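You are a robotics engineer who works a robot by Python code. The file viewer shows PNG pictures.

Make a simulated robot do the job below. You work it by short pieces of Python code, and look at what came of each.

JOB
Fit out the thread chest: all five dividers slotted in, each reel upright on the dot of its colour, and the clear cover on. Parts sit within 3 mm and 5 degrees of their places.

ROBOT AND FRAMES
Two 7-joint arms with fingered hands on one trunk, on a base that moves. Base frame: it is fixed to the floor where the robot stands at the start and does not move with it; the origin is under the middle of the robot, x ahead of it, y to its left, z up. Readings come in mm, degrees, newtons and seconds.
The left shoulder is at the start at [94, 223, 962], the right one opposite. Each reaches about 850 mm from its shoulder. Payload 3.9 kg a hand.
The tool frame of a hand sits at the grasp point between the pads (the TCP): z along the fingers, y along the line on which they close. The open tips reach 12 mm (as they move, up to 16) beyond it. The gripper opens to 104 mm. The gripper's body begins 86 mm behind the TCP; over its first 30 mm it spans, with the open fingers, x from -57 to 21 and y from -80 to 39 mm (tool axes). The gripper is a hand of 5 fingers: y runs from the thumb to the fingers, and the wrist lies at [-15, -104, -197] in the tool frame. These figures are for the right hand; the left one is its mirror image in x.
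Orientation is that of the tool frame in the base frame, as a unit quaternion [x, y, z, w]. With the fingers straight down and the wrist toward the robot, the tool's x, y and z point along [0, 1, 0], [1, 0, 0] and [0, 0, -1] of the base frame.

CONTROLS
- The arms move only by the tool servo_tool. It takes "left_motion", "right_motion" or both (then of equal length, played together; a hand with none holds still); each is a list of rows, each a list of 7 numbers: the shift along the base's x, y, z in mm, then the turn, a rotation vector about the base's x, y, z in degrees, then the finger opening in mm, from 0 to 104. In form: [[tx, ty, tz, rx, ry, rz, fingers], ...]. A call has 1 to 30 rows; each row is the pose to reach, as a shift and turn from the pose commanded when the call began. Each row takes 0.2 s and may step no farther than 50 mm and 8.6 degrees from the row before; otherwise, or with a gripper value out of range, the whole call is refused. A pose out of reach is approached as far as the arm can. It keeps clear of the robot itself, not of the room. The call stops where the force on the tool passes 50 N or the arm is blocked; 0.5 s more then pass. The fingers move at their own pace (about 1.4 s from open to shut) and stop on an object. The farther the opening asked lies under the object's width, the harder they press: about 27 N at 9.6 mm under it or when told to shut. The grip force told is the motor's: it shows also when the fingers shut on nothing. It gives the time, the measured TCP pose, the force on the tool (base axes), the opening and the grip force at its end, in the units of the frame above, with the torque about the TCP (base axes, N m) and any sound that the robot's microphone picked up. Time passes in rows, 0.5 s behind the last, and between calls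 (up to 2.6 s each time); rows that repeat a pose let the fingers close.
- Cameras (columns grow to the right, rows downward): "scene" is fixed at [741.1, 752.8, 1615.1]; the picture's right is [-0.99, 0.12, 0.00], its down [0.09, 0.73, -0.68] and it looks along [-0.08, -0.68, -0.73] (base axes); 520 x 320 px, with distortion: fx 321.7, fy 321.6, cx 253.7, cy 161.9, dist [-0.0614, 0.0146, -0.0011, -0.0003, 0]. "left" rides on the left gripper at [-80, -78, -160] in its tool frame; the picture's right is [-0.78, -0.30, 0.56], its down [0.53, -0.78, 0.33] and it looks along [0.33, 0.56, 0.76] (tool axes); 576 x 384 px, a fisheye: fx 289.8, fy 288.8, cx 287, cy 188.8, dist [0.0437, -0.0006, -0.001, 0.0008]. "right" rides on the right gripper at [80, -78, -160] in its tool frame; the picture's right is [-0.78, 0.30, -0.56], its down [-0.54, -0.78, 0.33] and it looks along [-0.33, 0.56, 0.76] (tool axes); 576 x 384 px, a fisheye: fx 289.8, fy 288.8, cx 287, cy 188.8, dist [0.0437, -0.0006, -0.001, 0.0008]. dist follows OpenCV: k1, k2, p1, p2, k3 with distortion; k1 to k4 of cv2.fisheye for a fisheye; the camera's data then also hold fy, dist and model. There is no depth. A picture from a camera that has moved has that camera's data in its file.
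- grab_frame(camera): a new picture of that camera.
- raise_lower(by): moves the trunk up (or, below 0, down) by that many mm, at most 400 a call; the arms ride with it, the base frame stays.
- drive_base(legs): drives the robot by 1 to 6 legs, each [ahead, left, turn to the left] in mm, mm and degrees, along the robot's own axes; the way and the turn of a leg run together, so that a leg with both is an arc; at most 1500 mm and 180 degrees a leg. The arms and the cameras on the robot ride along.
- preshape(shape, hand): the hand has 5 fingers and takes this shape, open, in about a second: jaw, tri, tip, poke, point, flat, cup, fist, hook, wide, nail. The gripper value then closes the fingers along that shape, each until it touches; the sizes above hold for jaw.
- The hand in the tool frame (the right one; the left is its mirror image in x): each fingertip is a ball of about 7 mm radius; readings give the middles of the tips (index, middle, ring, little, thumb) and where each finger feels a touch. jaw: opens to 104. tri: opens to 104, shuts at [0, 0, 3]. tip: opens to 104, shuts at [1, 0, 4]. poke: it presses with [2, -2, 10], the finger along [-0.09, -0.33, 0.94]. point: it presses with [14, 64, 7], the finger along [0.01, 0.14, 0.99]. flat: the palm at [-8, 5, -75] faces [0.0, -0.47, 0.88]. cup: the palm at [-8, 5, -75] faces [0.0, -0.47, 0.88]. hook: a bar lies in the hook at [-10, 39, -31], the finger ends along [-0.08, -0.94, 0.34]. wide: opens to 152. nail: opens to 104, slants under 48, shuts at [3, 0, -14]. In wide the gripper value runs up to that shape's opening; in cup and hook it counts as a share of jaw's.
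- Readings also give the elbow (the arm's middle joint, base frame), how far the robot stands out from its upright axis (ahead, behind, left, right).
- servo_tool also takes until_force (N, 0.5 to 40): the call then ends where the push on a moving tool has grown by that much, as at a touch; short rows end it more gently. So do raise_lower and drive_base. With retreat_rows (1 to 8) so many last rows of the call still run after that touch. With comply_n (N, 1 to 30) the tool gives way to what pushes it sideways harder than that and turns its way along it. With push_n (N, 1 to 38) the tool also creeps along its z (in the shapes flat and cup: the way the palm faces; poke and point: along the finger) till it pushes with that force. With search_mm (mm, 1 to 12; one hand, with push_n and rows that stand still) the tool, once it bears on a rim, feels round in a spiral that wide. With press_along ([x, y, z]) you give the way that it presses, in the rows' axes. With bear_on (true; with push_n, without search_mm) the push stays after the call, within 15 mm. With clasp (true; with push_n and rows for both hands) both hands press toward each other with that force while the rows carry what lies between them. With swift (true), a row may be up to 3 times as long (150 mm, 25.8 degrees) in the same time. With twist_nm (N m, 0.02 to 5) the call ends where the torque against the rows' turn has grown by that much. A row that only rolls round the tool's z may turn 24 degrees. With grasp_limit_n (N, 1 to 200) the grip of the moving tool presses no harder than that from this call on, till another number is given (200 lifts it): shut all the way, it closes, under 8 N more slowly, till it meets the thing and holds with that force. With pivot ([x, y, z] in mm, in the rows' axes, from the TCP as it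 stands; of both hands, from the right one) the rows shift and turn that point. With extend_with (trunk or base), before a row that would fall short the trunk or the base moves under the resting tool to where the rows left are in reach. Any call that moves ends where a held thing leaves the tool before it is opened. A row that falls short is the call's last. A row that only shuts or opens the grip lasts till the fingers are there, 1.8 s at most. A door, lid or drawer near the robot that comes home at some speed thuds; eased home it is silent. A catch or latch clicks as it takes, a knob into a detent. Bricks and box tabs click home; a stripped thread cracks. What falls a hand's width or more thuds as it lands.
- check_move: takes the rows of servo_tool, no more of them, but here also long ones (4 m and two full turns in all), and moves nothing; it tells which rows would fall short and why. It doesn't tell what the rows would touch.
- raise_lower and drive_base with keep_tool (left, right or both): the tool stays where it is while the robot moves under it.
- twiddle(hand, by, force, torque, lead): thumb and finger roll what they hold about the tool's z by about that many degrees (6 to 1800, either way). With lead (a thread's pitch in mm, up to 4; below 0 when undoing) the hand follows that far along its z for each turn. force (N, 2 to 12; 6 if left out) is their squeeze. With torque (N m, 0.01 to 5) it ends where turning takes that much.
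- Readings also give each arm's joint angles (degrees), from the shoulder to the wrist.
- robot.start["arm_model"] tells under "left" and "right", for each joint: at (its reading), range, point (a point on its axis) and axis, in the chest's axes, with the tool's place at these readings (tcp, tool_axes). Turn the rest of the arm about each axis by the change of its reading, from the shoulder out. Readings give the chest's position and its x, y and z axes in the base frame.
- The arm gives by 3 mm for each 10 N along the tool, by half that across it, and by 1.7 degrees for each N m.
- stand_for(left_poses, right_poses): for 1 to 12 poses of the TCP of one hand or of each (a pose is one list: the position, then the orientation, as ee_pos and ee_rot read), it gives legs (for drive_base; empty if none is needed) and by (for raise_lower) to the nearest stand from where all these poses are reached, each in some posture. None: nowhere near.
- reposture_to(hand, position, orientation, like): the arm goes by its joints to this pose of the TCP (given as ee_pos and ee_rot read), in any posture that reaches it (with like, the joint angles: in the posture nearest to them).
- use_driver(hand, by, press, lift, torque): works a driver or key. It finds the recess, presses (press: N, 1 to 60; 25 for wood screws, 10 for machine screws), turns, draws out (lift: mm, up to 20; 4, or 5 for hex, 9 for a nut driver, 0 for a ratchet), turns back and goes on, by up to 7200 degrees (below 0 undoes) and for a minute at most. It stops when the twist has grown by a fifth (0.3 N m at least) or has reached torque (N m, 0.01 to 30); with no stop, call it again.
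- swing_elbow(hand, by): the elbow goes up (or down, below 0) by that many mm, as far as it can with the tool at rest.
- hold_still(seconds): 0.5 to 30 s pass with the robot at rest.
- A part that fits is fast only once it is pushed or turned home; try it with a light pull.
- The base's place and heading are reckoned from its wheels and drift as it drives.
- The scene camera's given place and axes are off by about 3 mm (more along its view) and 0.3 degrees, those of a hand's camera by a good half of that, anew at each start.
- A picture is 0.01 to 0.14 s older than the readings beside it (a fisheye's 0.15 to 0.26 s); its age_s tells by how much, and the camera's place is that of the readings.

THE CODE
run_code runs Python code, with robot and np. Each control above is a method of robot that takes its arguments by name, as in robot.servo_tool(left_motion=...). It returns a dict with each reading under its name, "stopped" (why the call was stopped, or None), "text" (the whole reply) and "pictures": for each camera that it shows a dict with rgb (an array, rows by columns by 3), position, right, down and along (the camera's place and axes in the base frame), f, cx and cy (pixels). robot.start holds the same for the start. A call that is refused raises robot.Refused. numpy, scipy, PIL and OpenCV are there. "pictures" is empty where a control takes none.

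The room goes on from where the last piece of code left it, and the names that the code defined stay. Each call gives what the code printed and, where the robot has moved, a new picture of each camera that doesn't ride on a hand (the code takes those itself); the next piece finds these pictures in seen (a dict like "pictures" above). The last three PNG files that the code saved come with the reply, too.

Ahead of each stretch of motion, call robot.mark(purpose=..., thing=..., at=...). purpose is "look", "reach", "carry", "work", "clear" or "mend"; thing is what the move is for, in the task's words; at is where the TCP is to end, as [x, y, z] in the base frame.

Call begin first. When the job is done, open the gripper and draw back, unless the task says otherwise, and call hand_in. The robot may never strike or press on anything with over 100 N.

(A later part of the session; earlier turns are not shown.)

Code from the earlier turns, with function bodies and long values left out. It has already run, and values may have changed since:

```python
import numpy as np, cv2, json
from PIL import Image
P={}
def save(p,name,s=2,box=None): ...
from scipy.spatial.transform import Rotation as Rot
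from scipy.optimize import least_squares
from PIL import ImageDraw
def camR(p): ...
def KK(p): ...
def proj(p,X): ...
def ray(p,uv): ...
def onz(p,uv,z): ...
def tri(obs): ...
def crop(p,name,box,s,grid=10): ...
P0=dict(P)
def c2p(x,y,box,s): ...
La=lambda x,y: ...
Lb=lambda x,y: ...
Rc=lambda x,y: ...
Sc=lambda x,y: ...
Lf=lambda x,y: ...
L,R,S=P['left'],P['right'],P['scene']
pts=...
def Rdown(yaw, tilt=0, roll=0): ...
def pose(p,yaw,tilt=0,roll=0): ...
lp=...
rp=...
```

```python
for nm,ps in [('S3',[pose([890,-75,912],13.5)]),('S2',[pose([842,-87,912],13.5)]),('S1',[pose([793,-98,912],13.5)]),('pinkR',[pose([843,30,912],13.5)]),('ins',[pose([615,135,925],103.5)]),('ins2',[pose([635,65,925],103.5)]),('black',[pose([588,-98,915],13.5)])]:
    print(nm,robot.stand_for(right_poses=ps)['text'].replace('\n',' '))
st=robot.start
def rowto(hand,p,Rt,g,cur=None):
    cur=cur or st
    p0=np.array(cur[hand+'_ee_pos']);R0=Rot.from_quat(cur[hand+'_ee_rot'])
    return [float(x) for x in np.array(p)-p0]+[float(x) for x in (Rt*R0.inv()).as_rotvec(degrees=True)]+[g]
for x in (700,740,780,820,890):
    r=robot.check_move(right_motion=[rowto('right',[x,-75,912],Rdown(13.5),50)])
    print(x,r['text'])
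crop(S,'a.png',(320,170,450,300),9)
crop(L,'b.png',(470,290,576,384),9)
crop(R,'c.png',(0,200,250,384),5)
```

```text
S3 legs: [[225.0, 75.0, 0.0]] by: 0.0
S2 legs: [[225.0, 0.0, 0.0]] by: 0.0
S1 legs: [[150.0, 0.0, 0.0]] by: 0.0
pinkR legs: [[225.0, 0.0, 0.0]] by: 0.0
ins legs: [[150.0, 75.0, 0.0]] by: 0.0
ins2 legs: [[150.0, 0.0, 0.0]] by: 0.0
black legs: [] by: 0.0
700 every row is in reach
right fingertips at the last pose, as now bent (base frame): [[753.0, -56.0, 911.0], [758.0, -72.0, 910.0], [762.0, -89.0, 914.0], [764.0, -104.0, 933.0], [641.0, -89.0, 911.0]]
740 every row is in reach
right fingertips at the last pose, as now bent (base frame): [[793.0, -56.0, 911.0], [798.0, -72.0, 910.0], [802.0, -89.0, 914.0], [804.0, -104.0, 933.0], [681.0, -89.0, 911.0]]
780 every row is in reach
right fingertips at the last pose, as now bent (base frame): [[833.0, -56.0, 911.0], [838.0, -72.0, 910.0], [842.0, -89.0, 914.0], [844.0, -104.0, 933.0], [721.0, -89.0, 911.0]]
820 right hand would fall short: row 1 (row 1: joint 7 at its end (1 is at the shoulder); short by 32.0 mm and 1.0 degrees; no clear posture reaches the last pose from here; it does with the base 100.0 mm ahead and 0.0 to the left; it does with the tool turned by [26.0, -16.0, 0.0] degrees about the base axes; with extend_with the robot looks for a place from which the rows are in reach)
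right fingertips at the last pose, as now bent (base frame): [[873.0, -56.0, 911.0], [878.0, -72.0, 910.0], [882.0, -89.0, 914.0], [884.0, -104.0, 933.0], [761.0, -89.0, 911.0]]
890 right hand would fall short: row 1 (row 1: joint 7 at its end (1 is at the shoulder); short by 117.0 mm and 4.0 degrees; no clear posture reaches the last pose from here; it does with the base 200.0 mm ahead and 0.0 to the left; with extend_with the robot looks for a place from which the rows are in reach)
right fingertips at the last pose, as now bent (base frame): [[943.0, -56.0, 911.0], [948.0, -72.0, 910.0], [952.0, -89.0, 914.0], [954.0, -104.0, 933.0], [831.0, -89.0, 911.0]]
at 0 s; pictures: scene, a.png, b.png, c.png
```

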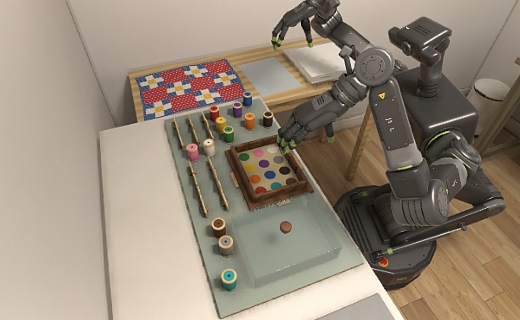

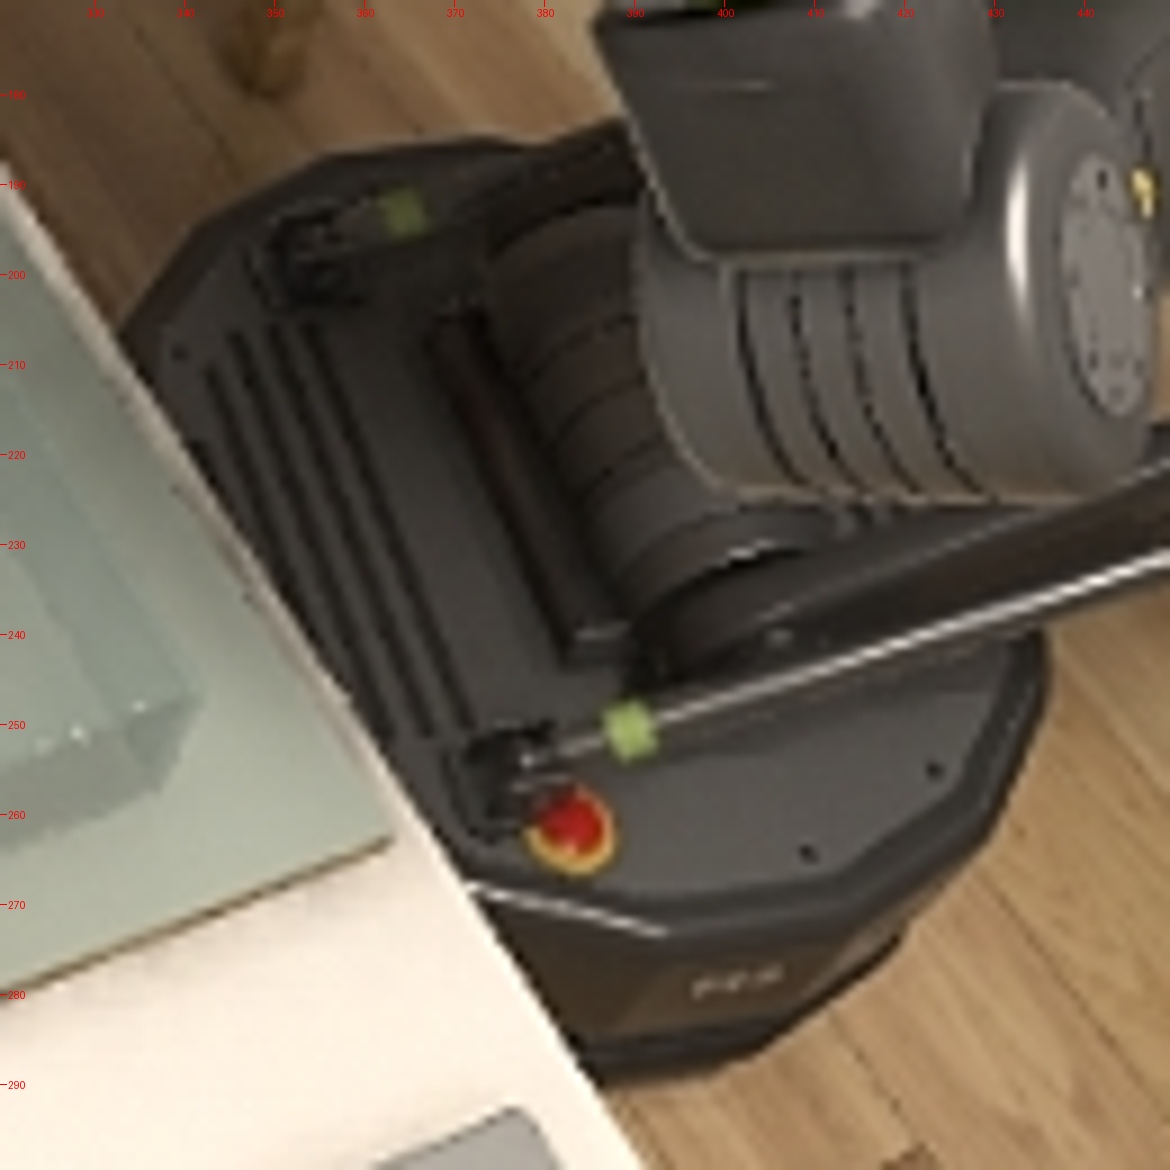

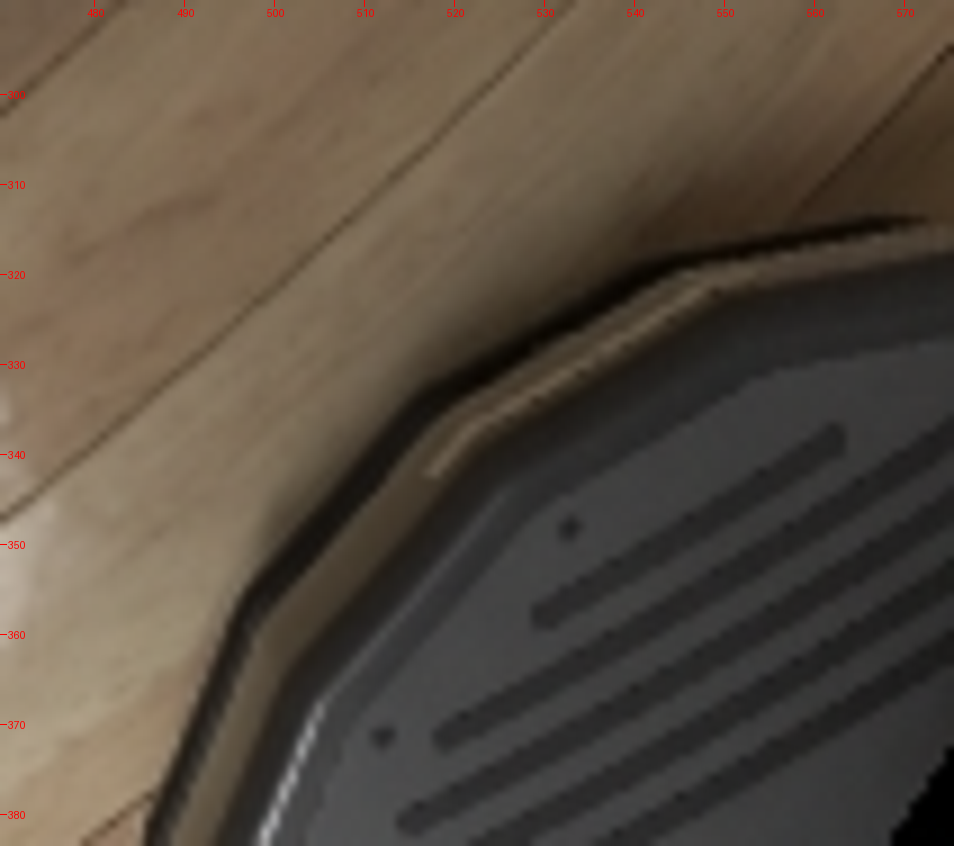

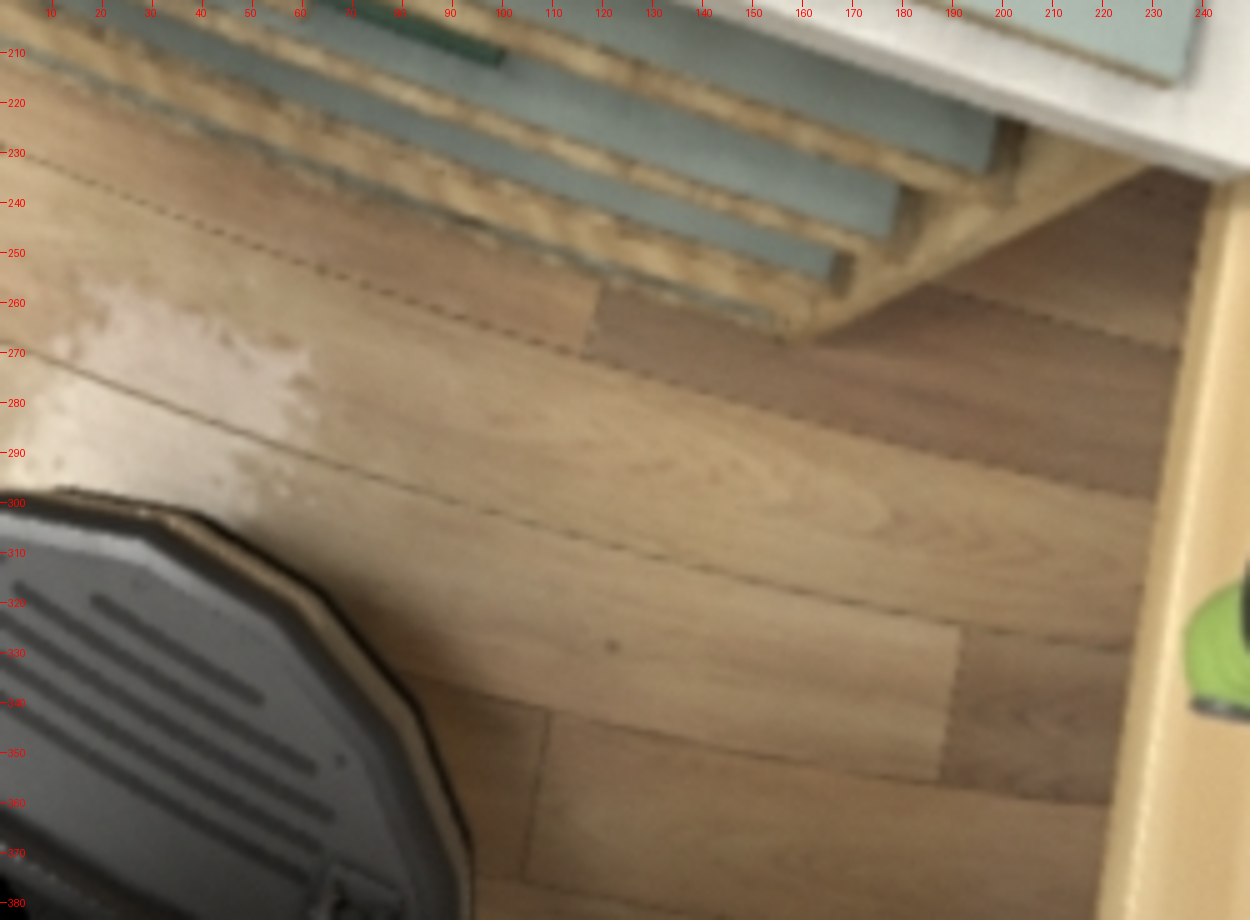

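```python
AM=robot.start['arm_model']
def fk(hand,q):
    m=AM[hand]; Rm=np.eye(3); t=np.zeros(3); pts=[];axs=[]
    for i in range(7):
        a=np.array(m['axis'][i]);a=a/np.linalg.norm(a); p=np.array(m['point'][i])
        pts.append(Rm@p+t); axs.append(Rm@a)
        Ri=cv2.Rodrigues(a*np.radians(q[i]-m['at'][i]))[0]
        t=Rm@(p-Ri@p)+t; Rm=Rm@Ri
    return Rm@np.array(m['tcp'])+t, Rm@np.array(m['tool_axes']).T, np.array(pts),np.array(axs)
def ik(hand,pc,Rc_,q0,it=80):
    m=AM[hand]; lo,hi=np.array(m['range']).T; q=np.array(q0,float); mid=(lo+hi)/2; hw=(hi-lo)/2
    for k in range(it):
        p,Rm,pts,axs=fk(hand,q)
        e=np.r_[(pc-p)/300,cv2.Rodrigues(Rc_@Rm.T)[0].ravel()]
        J=np.r_[np.cross(axs,p-pts).T/300,axs.T]
        Jp=J.T@np.linalg.inv(J@J.T+1e-4*np.eye(6))
        mg=np.minimum(q-lo,hi-q); w=np.exp(-(mg-mg.min())/8); w/=w.sum()
        g=np.sign(mid-q)*w*0.08*(1 if k<it-8 else 0)
        dq=Jp@e+(np.eye(7)-Jp@J)@g
        n=np.abs(dq).max()
        if n>0.25: dq*=0.25/n
        q=np.clip(q+np.degrees(dq),lo,hi)
    p,Rm,pts,axs=fk(hand,q)
    err=np.linalg.norm(pc-p)+300*np.linalg.norm(cv2.Rodrigues(Rc_@Rm.T)[0])
    mg=np.minimum(q-lo,hi-q)
    return q,err,mg.min(),int(mg.argmin())+1,pts[3]
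def chestpose(d,t,head,up,tilt=17.35,back=0):
    Rz=Rot.from_euler('z',head,degrees=True)
    n=Rot.from_euler('z',13.5,degrees=True).apply([d,t,0])
    return n+Rz.apply([61-back,0,974+up]),(Rz*Rot.from_euler('y',tilt,degrees=True)).as_matrix()
tests=[('left','L2',[833,163,912],13.5),('left','insL',[600,132,925],13.5),('left','teal',[760,451,915],13.5),('left','teal+',[760,451,915],58),('left','teal-',[760,451,915],-31),('left','dbrown-',[559,171,930],-31),('left','dgrey-',[581,80,930],-31),('left','dgrey-up',[581,80,1000],-31),('left','knob',[617,357,960],13.5),('left','knobup',[622,114,1040],13.5),
('right','S3',[888,-75,912],13.5),('right','S3up',[888,-75,980],13.5),('right','ins',[611,160,925],103.5),('right','insup',[611,160,980],103.5),('right','ins2',[633,68,925],103.5),('right','black',[588,-98,915],13.5),('right','black58',[588,-98,915],58),('right','pink',[843,30,915],58),('right','dwhite',[592,33,930],58),('right','dred',[651,194,930],58),('right','dblack',[570,125,990],58),('right','dblack13',[570,125,990],13)]
for cfg in [(180,0,13.5,0),(180,0,13.5,150),(180,0,13.5,280),(180,0,13.5,280,0,50),(130,0,13.5,200)]:
    cp,cR=chestpose(*cfg); out=[]
    for h,nm,p,yaw in tests:
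        q,err,mg,j,el=ik(h,cR.T@(np.array(p)-cp),cR.T@Rdown(yaw).as_matrix(),AM[h]['at'])
        out.append(f"{nm}:{'X%d'%err if err>2 else '%d'%mg}/j{j}")
    print(cfg,' '.join(out))
```

```text
(180, 0, 13.5, 0) L2:28/j2 insL:25/j4 teal:39/j6 teal+:25/j6 teal-:42/j6 dbrown-:15/j4 dgrey-:24/j4 dgrey-up:33/j4 knob:26/j4 knobup:19/j1 S3:29/j7 S3up:24/j7 ins:X87/j7 insup:X78/j7 ins2:X115/j7 black:X15/j4 black58:7/j4 pink:X68/j7 dwhite:12/j4 dred:33/j7 dblack:24/j4 dblack13:20/j6
(180, 0, 13.5, 150) L2:30/j2 insL:17/j4 teal:50/j6 teal+:32/j6 teal-:55/j6 dbrown-:6/j4 dgrey-:16/j4 dgrey-up:18/j4 knob:14/j4 knobup:28/j4 S3:38/j7 S3up:34/j7 ins:X127/j7 insup:X112/j7 ins2:X186/j7 black:X152/j4 black58:X13/j4 pink:X67/j7 dwhite:2/j4 dred:30/j4 dblack:10/j4 dblack13:11/j4
(180, 0, 13.5, 280) L2:29/j2 insL:22/j4 teal:56/j4 teal+:37/j6 teal-:64/j6 dbrown-:10/j4 dgrey-:20/j4 dgrey-up:16/j4 knob:16/j4 knobup:23/j4 S3:37/j5 S3up:42/j7 ins:X159/j7 insup:X146/j7 ins2:X244/j7 black:X50/j4 black58:5/j4 pink:X82/j7 dwhite:7/j4 dred:30/j5 dblack:9/j4 dblack13:10/j4
(180, 0, 13.5, 280, 0, 50) L2:22/j2 insL:30/j4 teal:62/j2 teal+:41/j6 teal-:50/j4 dbrown-:20/j4 dgrey-:29/j4 dgrey-up:25/j4 knob:27/j4 knobup:31/j4 S3:38/j7 S3up:35/j7 ins:X230/j7 insup:X207/j7 ins2:X295/j7 black:4/j5 black58:12/j7 pink:X164/j7 dwhite:17/j4 dred:37/j5 dblack:18/j4 dblack13:18/j4
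(130, 0, 13.5, 200) L2:24/j2 insL:26/j4 teal:55/j6 teal+:36/j6 teal-:56/j4 dbrown-:15/j4 dgrey-:25/j4 dgrey-up:25/j4 knob:24/j4 knobup:33/j4 S3:34/j7 S3up:30/j7 ins:X196/j7 insup:X179/j7 ins2:X252/j7 black:X20/j4 black58:3/j7 pink:X134/j7 dwhite:12/j4 dred:37/j7 dblack:17/j4 dblack13:17/j4
at 0 s; pictures: none, as the robot has not moved
```

```python
def evalcfg(cfg,tests,seeds):
    cp,cR=chestpose(*cfg); out=[]
    for h,nm,p,yaw in tests:
        q,err,mg,j,el=ik(h,cR.T@(np.array(p)-cp),cR.T@Rdown(yaw).as_matrix(),seeds[h],it=120)
        out.append(f"{nm}:{'X%d'%err if err>2 else '%d'%mg}/j{j}")
    print(cfg,' '.join(out))
tr=[('right','S3',[888,-75,912],13.5),('right','ins-',[611,160,925],-76.5),('right','insup-',[611,160,980],-76.5),('right','ins2-',[633,68,925],-76.5),('right','black',[588,-98,915],13.5),('right','black-',[588,-98,915],-31),('right','blue-',[645,-223,915],-31),('right','pink-',[843,30,915],-31),('right','dwhite-',[592,33,930],-31),('right','dred-',[651,194,930],-31),('right','dblack-',[570,125,990],-31)]
print('current branch')
for cfg in [(180,0,13.5,0),(180,0,13.5,150),(180,0,13.5,280),(180,0,13.5,280,0,50),(130,0,13.5,200),(130,0,13.5,280,0,50),(150,100,13.5,280)]:
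    evalcfg(cfg,tr,{'right':AM['right']['at']})
tf=[('right','S3',[888,-75,912],13.5),('right','ins',[611,160,925],103.5),('right','insup',[611,160,980],103.5),('right','ins2',[633,68,925],103.5),('right','black',[588,-98,915],13.5),('right','black+',[588,-98,915],58),('right','blue+',[645,-223,915],58),('right','pink+',[843,30,915],58),('right','dwhite+',[592,33,930],58),('right','dred+',[651,194,930],58),('right','dblack+',[570,125,990],58)]
print('flipped')
for cfg in [(180,0,13.5,0),(180,0,13.5,150),(180,0,13.5,280),(180,0,13.5,280,0,50),(130,0,13.5,200)]:
    evalcfg(cfg,tf,{'right':[133.6,45.9,-57.7,99.3,86.2,-115,50.4]})
```

```text
current branch
(180, 0, 13.5, 0) S3:29/j7 ins-:8/j6 insup-:3/j6 ins2-:10/j6 black:X15/j4 black-:2/j4 blue-:2/j6 pink-:24/j6 dwhite-:13/j6 dred-:17/j6 dblack-:9/j6
(180, 0, 13.5, 150) S3:39/j7 ins-:13/j2 insup-:13/j2 ins2-:20/j6 black:X152/j4 black-:X84/j4 blue-:X10/j4 pink-:29/j6 dwhite-:10/j4 dred-:18/j2 dblack-:21/j6
(180, 0, 13.5, 280) S3:37/j5 ins-:12/j2 insup-:13/j2 ins2-:21/j6 black:X50/j4 black-:0/j4 blue-:5/j4 pink-:34/j6 dwhite-:14/j4 dred-:17/j2 dblack-:20/j2
(180, 0, 13.5, 280, 0, 50) S3:38/j7 ins-:12/j2 insup-:12/j2 ins2-:20/j6 black:4/j5 black-:9/j4 blue-:15/j5 pink-:38/j3 dwhite-:23/j3 dred-:18/j2 dblack-:22/j2
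(130, 0, 13.5, 200) S3:34/j7 ins-:12/j2 insup-:12/j2 ins2-:20/j6 black:X20/j4 black-:2/j4 blue-:9/j4 pink-:33/j6 dwhite-:19/j4 dred-:18/j2 dblack-:24/j6
(130, 0, 13.5, 280, 0, 50) S3:24/j7 ins-:10/j2 insup-:10/j2 ins2-:19/j6 black:11/j5 black-:18/j4 blue-:19/j5 pink-:33/j2 dwhite-:24/j6 dred-:17/j2 dblack-:24/j2
(150, 100, 13.5, 280) S3:23/j7 ins-:21/j6 insup-:21/j6 ins2-:20/j6 black:6/j4 black-:4/j4 blue-:17/j5 pink-:36/j5 dwhite-:10/j4 dred-:25/j6 dblack-:15/j4
flipped
(180, 0, 13.5, 0) S3:40/j6 ins:40/j4 insup:39/j6 ins2:36/j4 black:X15/j4 black+:7/j4 blue+:26/j4 pink+:45/j6 dwhite+:12/j4 dred+:38/j4 dblack+:24/j4
(180, 0, 13.5, 150) S3:51/j6 ins:33/j4 insup:34/j4 ins2:28/j4 black:X152/j4 black+:X13/j4 blue+:19/j4 pink+:57/j6 dwhite+:2/j4 dred+:30/j4 dblack+:10/j4
(180, 0, 13.5, 280) S3:58/j4 ins:37/j4 insup:34/j4 ins2:33/j4 black:X50/j4 black+:5/j4 blue+:24/j4 pink+:62/j4 dwhite+:7/j4 dred+:34/j4 dblack+:9/j4
(180, 0, 13.5, 280, 0, 50) S3:63/j2 ins:49/j4 insup:46/j4 ins2:45/j4 black:5/j4 black+:14/j4 blue+:32/j4 pink+:56/j2 dwhite+:17/j4 dred+:45/j4 dblack+:18/j4
(130, 0, 13.5, 200) S3:57/j6 ins:45/j4 insup:45/j4 ins2:40/j4 black:X20/j4 black+:9/j4 blue+:28/j4 pink+:59/j2 dwhite+:12/j4 dred+:41/j4 dblack+:17/j4
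at 0 s; pictures: none, as the robot has not moved
```

```python
tl=[('left','L2',[833,163,912],13.5),('left','insL',[600,132,925],13.5),('left','S3',[888,-75,912],13.5),('left','S3up',[888,-75,980],13.5),('left','S1',[793,-98,912],13.5),('left','ins',[611,160,925],-76.5),('left','insup',[611,160,980],-76.5),('left','ins2',[633,68,925],-76.5),
('left','teal',[760,451,915],13.5),('left','teal-',[760,451,915],-31),('left','dbrown-',[559,171,930],-31),('left','dgrey-',[581,80,930],-31),('left','knob',[617,357,960],13.5),('left','knobup',[622,114,1040],13.5),
('right','black',[588,-98,915],13.5),('right','blue',[645,-223,915],13.5),('right','pink',[843,30,915],13.5),('right','dwhite+',[592,33,930],58),('right','dwhite-',[592,33,930],-31),('right','dred+',[651,194,930],58),('right','dred-',[651,194,930],-31),('right','dblack+',[570,125,990],58),('right','dblack-',[570,125,990],-31),('right','dgreen+',[685,56,930],58)]
sd={h:AM[h]['at'] for h in AM}
for cfg in [(150,-90,-10,0),(150,-90,-10,150),(150,-90,-10,280,0,50),(130,-110,-15,150),(170,-110,0,150),(130,-60,-20,150)]:
    evalcfg(cfg,tl,sd)
print('side table leg',onz(S,[(945/2.7,487/2.7)],0), 'edge',tri([(R,Lf(706,170)),(S,(348/2.7,197/2.7))]))
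print(onz(R,[Lf(552,950),Lf(606,600),Lf(706,170)],740))
```

```text
(150, -90, -10, 0) L2:30/j6 insL:3/j4 S3:33/j6 S3up:29/j6 S1:29/j6 ins:25/j4 insup:24/j6 ins2:26/j4 teal:31/j6 teal-:28/j6 dbrown-:4/j4 dgrey-:4/j4 knob:23/j4 knobup:6/j6 black:22/j4 blue:25/j4 pink:3/j2 dwhite+:25/j7 dwhite-:7/j2 dred+:X14/j2 dred-:X320/j2 dblack+:14/j2 dblack-:X106/j2 dgreen+:7/j7
(150, -90, -10, 150) L2:40/j6 insL:X78/j4 S3:38/j6 S3up:36/j6 S1:33/j6 ins:17/j4 insup:19/j4 ins2:18/j4 teal:49/j4 teal-:50/j5 dbrown-:X93/j4 dgrey-:X79/j4 knob:11/j4 knobup:3/j4 black:14/j4 blue:18/j4 pink:7/j2 dwhite+:29/j2 dwhite-:3/j2 dred+:0/j2 dred-:X327/j2 dblack+:14/j2 dblack-:X135/j2 dgreen+:15/j7
(150, -90, -10, 280, 0, 50) L2:52/j6 insL:8/j4 S3:29/j2 S3up:32/j2 S1:36/j2 ins:32/j4 insup:28/j4 ins2:33/j4 teal:64/j4 teal-:54/j4 dbrown-:7/j4 dgrey-:8/j4 knob:20/j4 knobup:7/j4 black:19/j5 blue:24/j5 pink:X91/j2 dwhite+:27/j2 dwhite-:6/j2 dred+:X46/j2 dred-:X376/j2 dblack+:15/j2 dblack-:X131/j2 dgreen+:3/j7
(130, -110, -15, 150) L2:41/j4 insL:X91/j4 S3:38/j6 S3up:36/j6 S1:33/j6 ins:20/j4 insup:21/j4 ins2:18/j4 teal:46/j2 teal-:44/j5 dbrown-:X50/j4 dgrey-:X84/j4 knob:16/j4 knobup:2/j4 black:24/j4 blue:26/j4 pink:X222/j2 dwhite+:19/j2 dwhite-:X58/j2 dred+:X180/j2 dred-:X457/j2 dblack+:4/j2 dblack-:X249/j2 dgreen+:5/j7
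(170, -110, 0, 150) L2:42/j6 insL:X49/j4 S3:28/j2 S3up:27/j2 S1:30/j2 ins:20/j4 insup:21/j4 ins2:20/j4 teal:51/j4 teal-:50/j6 dbrown-:X65/j4 dgrey-:X47/j4 knob:12/j4 knobup:6/j4 black:3/j4 blue:5/j4 pink:25/j2 dwhite+:23/j4 dwhite-:9/j2 dred+:11/j2 dred-:X206/j2 dblack+:22/j2 dblack-:X50/j2 dgreen+:30/j7
(130, -60, -20, 150) L2:39/j6 insL:X94/j4 S3:37/j6 S3up:35/j6 S1:32/j6 ins:16/j4 insup:17/j4 ins2:16/j4 teal:41/j2 teal-:46/j2 dbrown-:X107/j4 dgrey-:X99/j4 knob:10/j4 knobup:2/j4 black:26/j4 blue:33/j4 pink:X139/j2 dwhite+:19/j7 dwhite-:X16/j2 dred+:X156/j2 dred-:X420/j2 dblack+:6/j2 dblack-:X206/j2 dgreen+:X19/j7
side table leg [[ -45.86 -494.15    0.  ]] edge (array([1001.06, -231.89,  948.28]), [array([ 35.1, -22.3]), array([18.4, 21.3])])
[[ 353.77 -390.51  740.  ]
 [ 618.19 -327.03  740.  ]
 [1144.84 -221.66  740.  ]]
at 0 s; pictures: none, as the robot has not moved
```

```python
def show(cfg,tests,seeds):
    cp,cR=chestpose(*cfg)
    print(cfg)
    for h,nm,p,yaw in tests:
        q,err,mg,j,el=ik(h,cR.T@(np.array(p)-cp),cR.T@Rdown(yaw).as_matrix(),seeds[h],it=120)
        print('  ',nm,q.round(0),round(err,1),round(mg),j,(cp+cR@el).round(0))
for cfg in [(120,40,13.5,150),(120,40,13.5,280),(120,90,13.5,200)]:
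    show(cfg,tr,sd)
show((120,0,13.5,200),tf,{'right':[133.6,45.9,-57.7,99.3,86.2,-115,50.4]})
for nm,ps in [('ins-',[pose([611,160,925],-76.5)]),('ins2-',[pose([633,68,925],-76.5)]),('all-',[pose([611,160,925],-76.5),pose([633,68,925],-76.5),pose([888,-75,912],13.5),pose([588,-98,915],13.5)])]:
    print(nm,robot.stand_for(right_poses=ps)['text'].replace('\n',' '))
for p,yaw in [([490,130,1000],-90),([490,-10,925],-90),([490,-10,925],90)]:
    print(p,yaw,robot.check_move(right_motion=[rowto('right',p,Rdown(yaw),50)])['text'].split('right fingertips')[0])
```

```text
(120, 40, 13.5, 150)
   S3 [ 114.   45. -103.   71. -101.   51. -148.] 0.0 24 7 [ 541. -284. 1139.]
   ins- [ 134.   -5. -123.   82.  -66.   98.  -17.] 0.0 17 6 [ 529.  -14. 1249.]
   insup- [ 142.   -6. -123.   81.  -60.  100.  -22.] 0.0 15 6 [ 508.  -17. 1288.]
   ins2- [ 136.   10. -125.   96.  -73.   96.  -18.] 0.0 19 6 [ 545.  -99. 1261.]
   black [  90.   81.  -72.  143. -124.   76. -115.] 0.0 1 4 [ 393. -424. 1099.]
   black- [ 126.   60. -111.  141. -118.  101.  -57.] 0.0 3 4 [ 483. -356. 1164.]
   blue- [  99.   85.  -82.  131. -127.   91.  -90.] 0.0 13 4 [ 376. -432. 1109.]
   pink- [ 118.   25. -109.   73. -114.   82.  -84.] 0.0 33 6 [ 574. -174. 1162.]
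   dwhite- [ 138.   27. -119.  128. -100.   91.  -40.] 0.0 16 4 [ 539. -195. 1259.]
   dred- [ 131.    2. -115.   91.  -95.   90.  -50.] 0.0 25 2 [ 547.  -48. 1236.]
   dblack- [ 145.   11. -112.  115.  -85.   92.  -41.] 0.0 23 6 [ 517. -109. 1307.]
(120, 40, 13.5, 280)
   S3 [ 101.   42. -106.   65. -108.   37. -143.] 0.0 29 7 [ 549. -266. 1211.]
   ins- [ 113.   -5. -122.   78.  -83.   97.  -11.] 0.0 18 2 [ 558.   -7. 1268.]
   insup- [ 122.   -5. -122.   81.  -76.   97.  -12.] 0.0 18 6 [ 550.  -10. 1318.]
   ins2- [ 116.   10. -124.   92.  -89.   94.  -11.] 0.0 21 6 [ 577.  -91. 1282.]
   black [  69.   77.  -81.  137. -153.   63. -105.] 0.0 7 4 [ 400. -416. 1189.]
   black- [ 100.   58. -114.  135. -143.   95.  -50.] 0.0 9 4 [ 499. -343. 1213.]
   blue- [  85.   80.  -93.  125. -147.   77.  -77.] 0.0 17 5 [ 394. -423. 1214.]
   pink- [ 103.   23. -108.   67. -125.   74.  -79.] 0.0 39 5 [ 578. -161. 1212.]
   dwhite- [ 116.   25. -123.  123. -122.   92.  -32.] 0.0 21 4 [ 576. -177. 1276.]
   dred- [ 111.    1. -116.   87. -113.   90.  -45.] 0.0 24 2 [ 569.  -40. 1255.]
   dblack- [ 127.    7. -120.  115. -102.   89.  -29.] 0.0 26 6 [ 560.  -76. 1347.]
(120, 90, 13.5, 200)
   S3 [ 109.   48. -105.   65.  -98.   44. -156.] 0.0 16 7 [ 523. -247. 1166.]
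   ins- [ 128.    3. -124.   90.  -75.   95.  -14.] 0.0 20 6 [ 543.   -6. 1269.]
   insup- [ 136.    3. -124.   91.  -69.   97.  -18.] 0.0 18 6 [ 525.   -9. 1313.]
   ins2- [ 129.   18. -126.  101.  -84.   95.  -16.] 0.0 20 6 [ 551.  -95. 1270.]
   black [  83.   90.  -78.  139. -131.   60. -120.] 0.0 5 4 [ 335. -393. 1159.]
   black- [ 100.   73.  -95.  140. -135.   98.  -69.] 0.0 4 4 [ 424. -351. 1147.]
   blue- [  89.   90.  -82.  125. -133.   77.  -93.] 0.0 19 4 [ 336. -393. 1160.]
   pink- [ 111.   31. -107.   74. -121.   77.  -85.] 0.0 38 6 [ 559. -159. 1177.]
   dwhite- [ 129.   37. -122.  131. -115.   92.  -42.] 0.0 13 4 [ 533. -199. 1252.]
   dred- [ 125.    9. -117.   98. -104.   88.  -48.] 0.0 27 6 [ 555.  -41. 1252.]
   dblack- [ 140.   18. -117.  123.  -95.   90.  -37.] 0.0 21 4 [ 526.  -98. 1326.]
(120, 0, 13.5, 200)
   S3 [ 96.  42. -81.  72.  61. -57.  36.] 0.0 58 6 [ 556. -306. 1118.]
   ins [ 98.  29. -84.  96.  98. -58. -27.] 0.0 48 4 [ 580. -233. 1116.]
   insup [104.  29. -84.  96. 103. -61. -26.] 0.0 48 4 [ 584. -233. 1151.]
   ins2 [ 96.  43. -82. 101. 104. -61. -38.] 0.0 43 4 [ 554. -309. 1116.]
   black [ 85.  72. -79. 144.  42. -78.  75.] 0.0 0 4 [ 444. -436. 1120.]
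   black+ [ 78.  80. -70. 133.  74. -50.  10.] 0.0 11 4 [ 403. -461. 1133.]
   blue+ [ 80.  91. -73. 114. 104. -47. -29.] 0.0 30 4 [ 352. -482. 1163.]
   pink+ [ 96.  34. -79.  66.  90. -55. -16.] 0.0 57 2 [ 571. -265. 1113.]
   dwhite+ [ 86.  53. -74. 129.  61. -65.  32.] 0.0 15 4 [ 516. -363. 1093.]
   dred+ [100.  24. -88. 100.  62. -60.  37.] 0.0 44 4 [ 586. -205. 1127.]
   dblack+ [104.  35. -82. 124.  65. -71.  48.] 0.0 20 4 [ 574. -269. 1151.]
ins- legs: [[150.0, 150.0, 0.0]] by: 0.0
ins2- legs: [[150.0, 75.0, 0.0]] by: 0.0
all- legs: [[150.0, 75.0, 0.0], [0.0, 0.0, 15.0]] by: 0.0
[490, 130, 1000] -90 right hand would fall short: row 1 (row 1: the arm would meet the robot's body; short by 74.0 mm and 17.0 degrees; no clear posture reaches the last pose from here; it does with the base 71.0 mm ahead and 71.0 to the left and the trunk moved by 150.0; it does with the tool turned by [30.0, 0.0, 0.0] degrees about the base axes; with extend_with the robot looks for a place from which the rows are in reach)

[490, -10, 925] -90 every row is in reach

[490, -10, 925] 90 right hand would fall short: row 1 (row 1: joint 7 at its end (1 is at the shoulder); short by 77.0 mm and 24.0 degrees; another posture of the arm reaches the last pose; with extend_with the robot looks for a place from which the rows are in reach)
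at 0 s; pictures: scene
```

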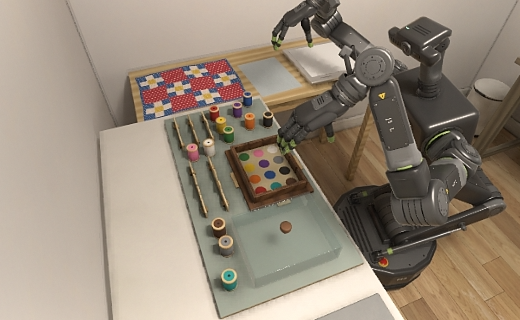

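```python
from scipy.ndimage import map_coordinates, gaussian_filter
def samp(p,uv):
    im=p.get('_f')
    if im is None:
        from scipy.ndimage import spline_filter
        im=p['_f']=[spline_filter(np.asarray(p['rgb'],float)[...,c],3) for c in range(3)]
    return np.stack([map_coordinates(im[c],[uv[:,1],uv[:,0]],order=3,prefilter=False,mode='nearest') for c in range(3)],-1)
def fitcircle(p,C,r,w=4.0,nang=48,iters=3,fixr=False,dbg=None):
    C=np.array(C,float); H,W=p['rgb'].shape[:2]; r0=r
    for it in range(iters):
        ang=np.linspace(0,2*np.pi,nang,endpoint=False); rr=np.linspace(r-w,r+w,41)
        D=np.c_[np.cos(ang),np.sin(ang),0*ang]
        X=C+D[:,None,:]*rr[None,:,None]
        uv=proj(p,X.reshape(-1,3)); col=samp(p,uv).reshape(nang,41,3)
        ok=((uv[:,0]>1)&(uv[:,0]<W-2)&(uv[:,1]>1)&(uv[:,1]<H-2)).reshape(nang,41).all(1)
        if ok.sum()<12: return None
        cin=np.median(col[ok,:4].reshape(-1,3),0); cout=np.median(col[ok,-4:].reshape(-1,3),0)
        dv=cout-cin
        if np.linalg.norm(dv)<20: return None
        s=(col-cin)@dv/(dv@dv)
        E=[]
        for i in range(nang):
            if not ok[i]: continue
            a,b=s[i,:4].mean(),s[i,-4:].mean()
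            if b-a<0.45: continue
            if np.linalg.norm(col[i,:4].mean(0)-cin)>0.45*np.linalg.norm(dv) or np.linalg.norm(col[i,-4:].mean(0)-cout)>0.55*np.linalg.norm(dv): continue
            t=(s[i]-a)/(b-a); k=np.where((t[:-1]<.5)&(t[1:]>=.5))[0]
            if len(k)!=1: continue
            k=k[0]; E.append(C[:2]+D[i,:2]*(rr[k]+(0.5-t[k])/(t[k+1]-t[k])*(rr[1]-rr[0])))
        if len(E)<12: return None
        E=np.array(E)
        f=(lambda x: np.linalg.norm(E-x[:2],axis=1)-(r0 if fixr else x[2]))
        so=least_squares(f,[C[0],C[1],r],loss='cauchy',f_scale=0.2)
        C[:2]=so.x[:2]; r=r0 if fixr else so.x[2]; res=f(so.x)
        if it==0: w=min(w,3.0)
    return dict(C=C,r=r,uv=proj(p,C)[0],n=int((abs(res)<0.5).sum())/nang,rms=float(np.median(abs(res))))
COLS=[['white','grey','black','brown'],['pink','purple','blue','teal'],['green','yellow','orange','red']]
def Rz(a): return Rot.from_euler('z',a,degrees=True).as_matrix()
CH=dict(c=np.array([622.,114.2,886.6]),yaw=13.5,pitch=47.8)
def dotpos(col,ch=None):
    ch=ch or CH
    for i in range(3):
        if col in COLS[i]: j=COLS[i].index(col); return ch['c']+Rz(ch['yaw'])@np.array([(i-1)*ch['pitch'],(j-1.5)*ch['pitch'],0])
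ALL=sum(COLS,[])
REEL={'pink':[843.2,30.2],'white':[792.4,15.5],'green':[726.4,-37.6],'yellow':[748.2,-88.1],'red':[768.7,-152.7],'orange':[649.7,-96.4],'purple':[686.9,-164.2],'blue':[644.7,-223.2],'black':[587.7,-98],'brown':[777.8,312.2],'grey':[762.1,364.7],'teal':[760.6,450.7]}
REEL={k:np.array(v+[924.3]) for k,v in REEL.items()}
OBS=[]
for c in ['left','right','scene']:
    p=P0[c]
    for col in ALL:
        f=fitcircle(p,dotpos(col),16.3,w=6,iters=4)
        if f: print(c,'dot',col,(f['C']-dotpos(col)).round(1),round(f['r'],2),round(f['n'],2),round(f['rms'],2))
    for col in ALL:
        key=col
        C0=REEL[col]
        o=[uv for pp,uv in pts.get(col,[]) if pp is p]
        if o: C0=onz(p,o[0],924.3)[0]
        f=fitcircle(p,C0,11.5,w=3,iters=4)
        if f: print(c,'reel',col,(f['C']-REEL[col]).round(1),round(f['r'],2),round(f['n'],2),round(f['rms'],2))
```

```text
left dot white [-0.9 -1.   0. ] 16.94 0.79 0.09
left dot grey [-0.7 -1.   0. ] 16.77 0.71 0.1
left dot black [-0.5 -1.   0. ] 16.63 0.92 0.09
left dot pink [-0.8 -1.1  0. ] 16.78 0.79 0.05
left dot purple [-0.7 -1.1  0. ] 16.71 1.0 0.09
left dot blue [-0.5 -1.2  0. ] 16.66 1.0 0.1
left dot teal [-0.3 -1.1  0. ] 16.71 0.73 0.1
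left dot green [-0.7 -1.2  0. ] 16.75 1.0 0.11
left dot yellow [-0.7 -1.2  0. ] 16.67 0.71 0.1
left dot orange [-0.4 -1.3  0. ] 16.73 0.83 0.08
left dot red [-0.2 -1.1  0. ] 16.78 0.56 0.08
left reel white [-1.2 -1.6  0. ] 12.65 0.96 0.17
left reel black [-2.2 -1.7  0. ] 12.17 0.46 0.09
left reel pink [-1.5 -1.3  0. ] 12.02 0.85 0.07
left reel purple [-1.8 -0.6  0. ] 12.27 1.0 0.11
left reel green [-1.1 -1.2  0. ] 12.22 1.0 0.09
left reel yellow [-1.5 -1.2  0. ] 12.35 0.94 0.06
left reel orange [-0.9 -1.   0. ] 12.33 1.0 0.06
left reel red [-1.7 -0.8  0. ] 12.17 0.98 0.09
right dot grey [-1.4  1.9  0. ] 16.69 0.62 0.09
right dot black [-1.2  2.   0. ] 16.44 0.67 0.07
right dot pink [-1.5  1.7  0. ] 16.62 0.75 0.08
right dot purple [-1.3  1.8  0. ] 16.52 1.0 0.07
right dot blue [-1.1  1.8  0. ] 16.45 1.0 0.07
right dot teal [-1.   1.8  0. ] 16.45 0.6 0.07
right dot green [-1.4  1.7  0. ] 16.5 0.79 0.07
right dot yellow [-1.4  1.6  0. ] 16.25 0.73 0.06
right dot orange [-1.1  1.7  0. ] 16.48 0.75 0.06
right dot red [-0.9  1.6  0. ] 16.4 0.75 0.09
right reel white [-0.9  0.1  0. ] 14.77 0.73 0.18
right reel black [-2.8  0.6  0. ] 12.0 1.0 0.05
right reel pink [-1.9  1.9  0. ] 11.77 0.83 0.1
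right reel purple [-2.2  1.7  0. ] 11.95 1.0 0.1
right reel blue [-3.6  1.6  0. ] 11.88 1.0 0.07
right reel green [-1.7  1.6  0. ] 11.93 1.0 0.06
right reel yellow [-2.1  1.4  0. ] 11.95 0.96 0.05
right reel orange [-1.4  1.5  0. ] 12.18 1.0 0.07
right reel red [-1.9  1.6  0. ] 11.71 1.0 0.09
scene dot white [2.1 0.3 0. ] 16.45 0.5 0.18
scene dot grey [1.7 0.4 0. ] 16.78 0.71 0.11
scene dot black [2.  0.3 0. ] 16.59 1.0 0.15
scene dot pink [1.7 0.6 0. ] 16.27 0.65 0.13
scene dot purple [1.9 0.1 0. ] 16.6 0.88 0.2
scene dot blue [1.9 0.4 0. ] 16.68 0.85 0.12
scene dot teal [2.1 0.5 0. ] 16.45 0.58 0.19
scene dot green [ 2.5 -0.2  0. ] 16.81 0.71 0.13
scene dot yellow [1.6 0.3 0. ] 16.29 0.48 0.09
scene dot orange [2.  0.6 0. ] 16.67 0.65 0.16
scene reel white [ 2.2 -0.7  0. ] 13.72 0.77 0.23
scene reel grey [0.2 0.4 0. ] 12.35 0.83 0.2
scene reel black [ 1. -2.  0.] 12.05 0.96 0.12
scene reel brown [-0.6  0.2  0. ] 12.26 0.83 0.12
scene reel purple [ 2.  -1.1  0. ] 11.45 0.9 0.19
scene reel blue [ 0.8 -1.4  0. ] 11.37 0.94 0.1
scene reel teal [0.1 0.3 0. ] 12.24 0.98 0.12
scene reel green [ 2.3 -0.5  0. ] 12.15 0.98 0.1
scene reel orange [ 2.5 -0.8  0. ] 11.72 0.65 0.2
scene reel red [ 2.7 -1.4  0. ] 12.46 0.96 0.27
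at 0 s; pictures: none, as the robot has not moved
```

```python
LAST=dict(robot.start)
def brief(r,hands=('left','right')):
    global LAST
    for k,v in r.items():
        if k not in('pictures',): LAST[k]=v
    print('stopped:',r.get('stopped'),'t',r.get('clock'))
    for h in hands:
        if h+'_ee_pos' in r:
            Rm=Rot.from_quat(r[h+'_ee_rot']); e=(Rm*Rdown(0).inv()).as_euler('ZYX',degrees=True)
            print(h,np.array(r[h+'_ee_pos']),'yaw,pitch,roll',e.round(2),'F',r.get(h+'_wrist_force'),'T',r.get(h+'_ft_torque'),'w',r.get(h+'_gripper_width'),'gf',r.get(h+'_grip_force'),'q',r.get(h+'_joint angles'),'el',r.get(h+'_elbow'))
robot.mark(purpose='reach',thing='long divider',at=[770,130,915])
r=robot.raise_lower(by=250,keep_tool='both')
print(r['text'])
brief(r)
```

```text
clock: 4.3
left_ee_pos: [553.4, 231.0, 1102.7]
left_ee_rot: [0.707, 0.707, -0.001, -0.001]
left_wrist_force: [-0.7, -0.3, 0.5]
left_ft_torque: [0.04, -0.02, -0.01]
left_gripper_width: 104.0
left_grip_force: 0.1
left_shape: jaw
left_fingertips: [[-6.2, 57.9, 3.5], [10.6, 58.9, 3.6], [27.8, 60.0, -0.1], [43.7, 56.9, -19.7], [-0.3, -58.6, 2.3]]
left_joint angles: [82.7, 47.6, -67.0, 98.7, 59.8, -82.7, 47.0]
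left_elbow: [245.1, 452.2, 1210.5]
right_ee_pos: [486.1, -233.3, 1095.2]
right_ee_rot: [0.707, 0.707, 0.0, -0.001]
right_wrist_force: [-0.6, -0.2, -0.5]
right_ft_torque: [0.02, 0.0, 0.05]
right_gripper_width: 103.5
right_grip_force: 0.0
right_shape: jaw
right_fingertips: [[6.5, 58.1, 3.2], [-11.5, 59.0, 4.5], [-27.9, 59.3, 1.0], [-43.2, 57.5, -18.2], [0.0, -58.4, 1.8]]
right_joint angles: [90.0, 57.4, -78.0, 114.8, -116.3, 80.3, -122.5]
right_elbow: [205.5, -488.7, 1236.0]
trunk travel left (down, up): [-350.0, 41.0]
robot x, y, heading: [-2.5, -1.4, -0.1]
stands out: [630.0, 336.0, 529.0, 559.0]
chest position: [-26.1, -0.9, 1233.5]
chest axes: [[1.0, 0.0, -0.0095], [0.0, 1.0, 0.0001], [0.0095, -0.0001, 1.0]]
stopped: None t 4.3
left [ 553.4  231.  1102.7] yaw,pitch,roll [0.   0.16 0.  ] F [-0.7, -0.3, 0.5] T [0.04, -0.02, -0.01] w 104.0 gf 0.1 q [82.7, 47.6, -67.0, 98.7, 59.8, -82.7, 47.0] el [245.1, 452.2, 1210.5]
right [ 486.1 -233.3 1095.2] yaw,pitch,roll [0.   0.08 0.08] F [-0.6, -0.2, -0.5] T [0.02, 0.0, 0.05] w 103.5 gf 0.0 q [90.0, 57.4, -78.0, 114.8, -116.3, 80.3, -122.5] el [205.5, -488.7, 1236.0]
at 4 s; pictures: scene
```

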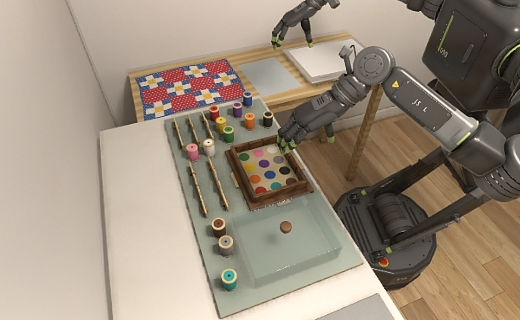

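```python
def snap(c):
    r=robot.grab_frame(camera=c); p=r['pictures'][c]
    return p
r=robot.grab_frame(camera='left'); print([k for k in r.keys()])
P1={c:snap(c) for c in ['left','right','scene']}
for c in P1: print(c,P1[c]['position'],P1[c]['along'])
tf2=tf+[('right','L1',[780,127,912],13.5),('right','L2',[838,140,912],13.5),('right','insL',[604,85,925],13.5),('right','dblack13',[570,125,930],13.5),('left','teal',[760,451,915],13.5),('left','dbrown-',[559,171,930],-31),('left','dgrey-',[581,80,930],-31),('left','knob',[617,357,960],13.5),('left','knobup',[622,114,1040],13.5)]
sf={'right':[90.0, 57.4, -78.0, 114.8, 63.7, -80.3, 57.5],'left':[82.7, 47.6, -67.0, 98.7, 59.8, -82.7, 47.0]}
for d in (150,175,200): evalcfg((d,10,13.5,259.5,0.5,84.6),tf2,sf)
show((180,10,13.5,259.5,0.5,84.6),tf2,sf)
```

```text
['stopped', 'text', 'taken', 'pictures']
left [ 477.   150.6 1262.3] [ 0.55  0.33 -0.76]
right [ 408.4 -154.2 1254.6] [ 0.55 -0.34 -0.76]
scene [ 741.1  752.8 1615.1] [-0.08 -0.68 -0.73]
(150, 10, 13.5, 259.5, 0.5, 84.6) S3:43/j4 ins:46/j2 insup:48/j2 ins2:54/j6 black:14/j4 black+:25/j4 blue+:44/j4 pink+:33/j4 dwhite+:28/j4 dred+:43/j2 dblack+:30/j4 L1:39/j2 L2:28/j2 insL:31/j4 dblack13:30/j4 teal:46/j4 dbrown-:32/j4 dgrey-:41/j4 knob:40/j4 knobup:33/j2
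(175, 10, 13.5, 259.5, 0.5, 84.6) S3:55/j4 ins:49/j2 insup:50/j2 ins2:53/j4 black:10/j4 black+:20/j4 blue+:39/j4 pink+:47/j4 dwhite+:23/j4 dred+:45/j2 dblack+:24/j4 L1:42/j2 L2:33/j2 insL:26/j4 dblack13:26/j4 teal:55/j2 dbrown-:27/j4 dgrey-:36/j4 knob:34/j4 knobup:33/j2
(200, 10, 13.5, 259.5, 0.5, 84.6) S3:62/j2 ins:51/j4 insup:48/j4 ins2:46/j4 black:5/j4 black+:16/j4 blue+:35/j4 pink+:55/j2 dwhite+:18/j4 dred+:46/j4 dblack+:19/j4 L1:45/j2 L2:38/j2 insL:21/j4 dblack13:22/j4 teal:60/j2 dbrown-:22/j4 dgrey-:31/j4 knob:29/j4 knobup:33/j2
(180, 10, 13.5, 259.5, 0.5, 84.6)
   S3 [ 71.  36. -77.  59.  59. -50.  29.] 0.0 57 4 [ 535. -273. 1148.]
   ins [ 73.  27. -84.  88.  95. -56. -37.] 0.0 50 2 [ 548. -223. 1143.]
   insup [ 79.  28. -85.  91. 100. -58. -34.] 0.0 51 2 [ 555. -226. 1179.]
   ins2 [ 71.  40. -82.  92. 101. -59. -47.] 0.0 52 4 [ 526. -294. 1148.]
   black [ 66.  70. -91. 135.  30. -68.  78.] 0.0 9 4 [ 425. -426. 1178.]
   black+ [ 66.  76. -88. 124.  68. -39.   8.] 0.0 20 4 [ 397. -446. 1194.]
   blue+ [ 58.  85. -78. 105. 104. -39. -36.] 0.0 39 4 [ 356. -467. 1211.]
   pink+ [ 73.  28. -77.  52.  92. -50. -28.] 0.0 50 4 [ 548. -230. 1149.]
   dwhite+ [ 70.  53. -87. 122.  54. -52.  31.] 0.0 22 4 [ 490. -359. 1161.]
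   dred+ [ 73.  23. -86.  93.  56. -55.  31.] 0.0 46 2 [ 551. -200. 1144.]
   dblack+ [ 81.  37. -88. 120.  56. -62.  45.] 0.0 24 4 [ 543. -274. 1187.]
   L1 [ 76.  20. -89.  75.  44. -64.  66.] 0.0 43 2 [ 556. -184. 1154.]
   L2 [ 76.  12. -87.  54.  50. -57.  53.] 0.0 35 2 [ 556. -135. 1155.]
   insL [  84.   31. -105.  119.   38.  -79.   98.] 0.0 25 4 [ 553. -244. 1195.]
   dblack13 [  89.   21. -109.  119.   42.  -82.  107.] 0.0 25 4 [ 565. -188. 1218.]
   teal [ 72.  34. -79.  62.  56. -52.  36.] 0.0 57 2 [ 359.  495. 1149.]
   dbrown- [ 67.  37. -84. 118.  47. -62.  40.] 0.0 26 4 [ 337.  506. 1125.]
   dgrey- [ 73.  20. -90. 109.  44. -64.  51.] 0.0 35 4 [ 403.  434. 1138.]
   knob [ 79.  50. -90. 110.  46. -69.  69.] 0.0 34 4 [ 294.  555. 1189.]
   knobup [ 105.   10. -105.  104.   64.  -78.  100.] 0.0 33 2 [ 432.  385. 1312.]
at 4 s; pictures: none, as the robot has not moved
```

```python
print(r['text'],r['taken'])
robot.mark(purpose='reach',thing='long divider',at=[705,-60,1095])
r=robot.drive_base(legs=[[184,31,13.6]])
print(r['text'])
brief(r)
P2={c:snap(c) for c in ['left','right','scene']}
save(P2['left'],'l.png',2);save(P2['right'],'r.png',2)
```

```text
taken 
clock: 6.7
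left_ee_pos: [662.2, 408.9, 1103.1]
left_ee_rot: [0.618, 0.786, -0.001, 0.0]
left_wrist_force: [-0.7, 0.7, 0.1]
left_ft_torque: [0.03, -0.03, 0.0]
left_gripper_width: 104.0
left_grip_force: 0.1
left_shape: jaw
left_fingertips: [[-6.2, 57.9, 3.5], [10.6, 58.9, 3.6], [27.8, 60.0, -0.1], [43.7, 56.9, -19.7], [-0.3, -58.6, 2.3]]
left_joint angles: [82.8, 47.7, -67.0, 98.8, 59.8, -82.8, 47.0]
left_elbow: [312.1, 549.9, 1209.5]
right_ee_pos: [707.5, -58.3, 1095.7]
right_ee_rot: [0.617, 0.787, 0.0, -0.001]
right_wrist_force: [0.6, 0.7, 0.2]
right_ft_torque: [0.03, 0.01, 0.0]
right_gripper_width: 103.6
right_grip_force: 0.0
right_shape: jaw
right_fingertips: [[6.5, 58.1, 3.2], [-11.5, 59.0, 4.5], [-27.9, 59.3, 1.0], [-43.2, 57.5, -18.2], [0.0, -58.4, 1.8]]
right_joint angles: [90.1, 57.5, -77.9, 114.8, -116.2, 80.4, -122.6]
right_elbow: [495.2, -373.7, 1236.9]
trunk travel left (down, up): [-347.0, 44.0]
robot x, y, heading: [178.2, 52.3, 13.9]
stands out: [629.0, 336.0, 529.0, 559.0]
chest position: [154.3, 46.2, 1233.8]
chest axes: [[0.9713, 0.2377, -0.0096], [-0.2377, 0.9713, 0.0001], [0.0094, 0.0022, 1.0]]
stopped: None t 6.7
left [ 662.2  408.9 1103.1] yaw,pitch,roll [13.65  0.09 -0.07] F [-0.7, 0.7, 0.1] T [0.03, -0.03, 0.0] w 104.0 gf 0.1 q [82.8, 47.7, -67.0, 98.8, 59.8, -82.8, 47.0] el [312.1, 549.9, 1209.5]
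right [ 707.5  -58.3 1095.7] yaw,pitch,roll [13.81  0.07  0.09] F [0.6, 0.7, 0.2] T [0.03, 0.01, 0.0] w 103.6 gf 0.0 q [90.1, 57.5, -77.9, 114.8, -116.2, 80.4, -122.6] el [495.2, -373.7, 1236.9]
at 7 s; pictures: scene, l.png, r.png
```

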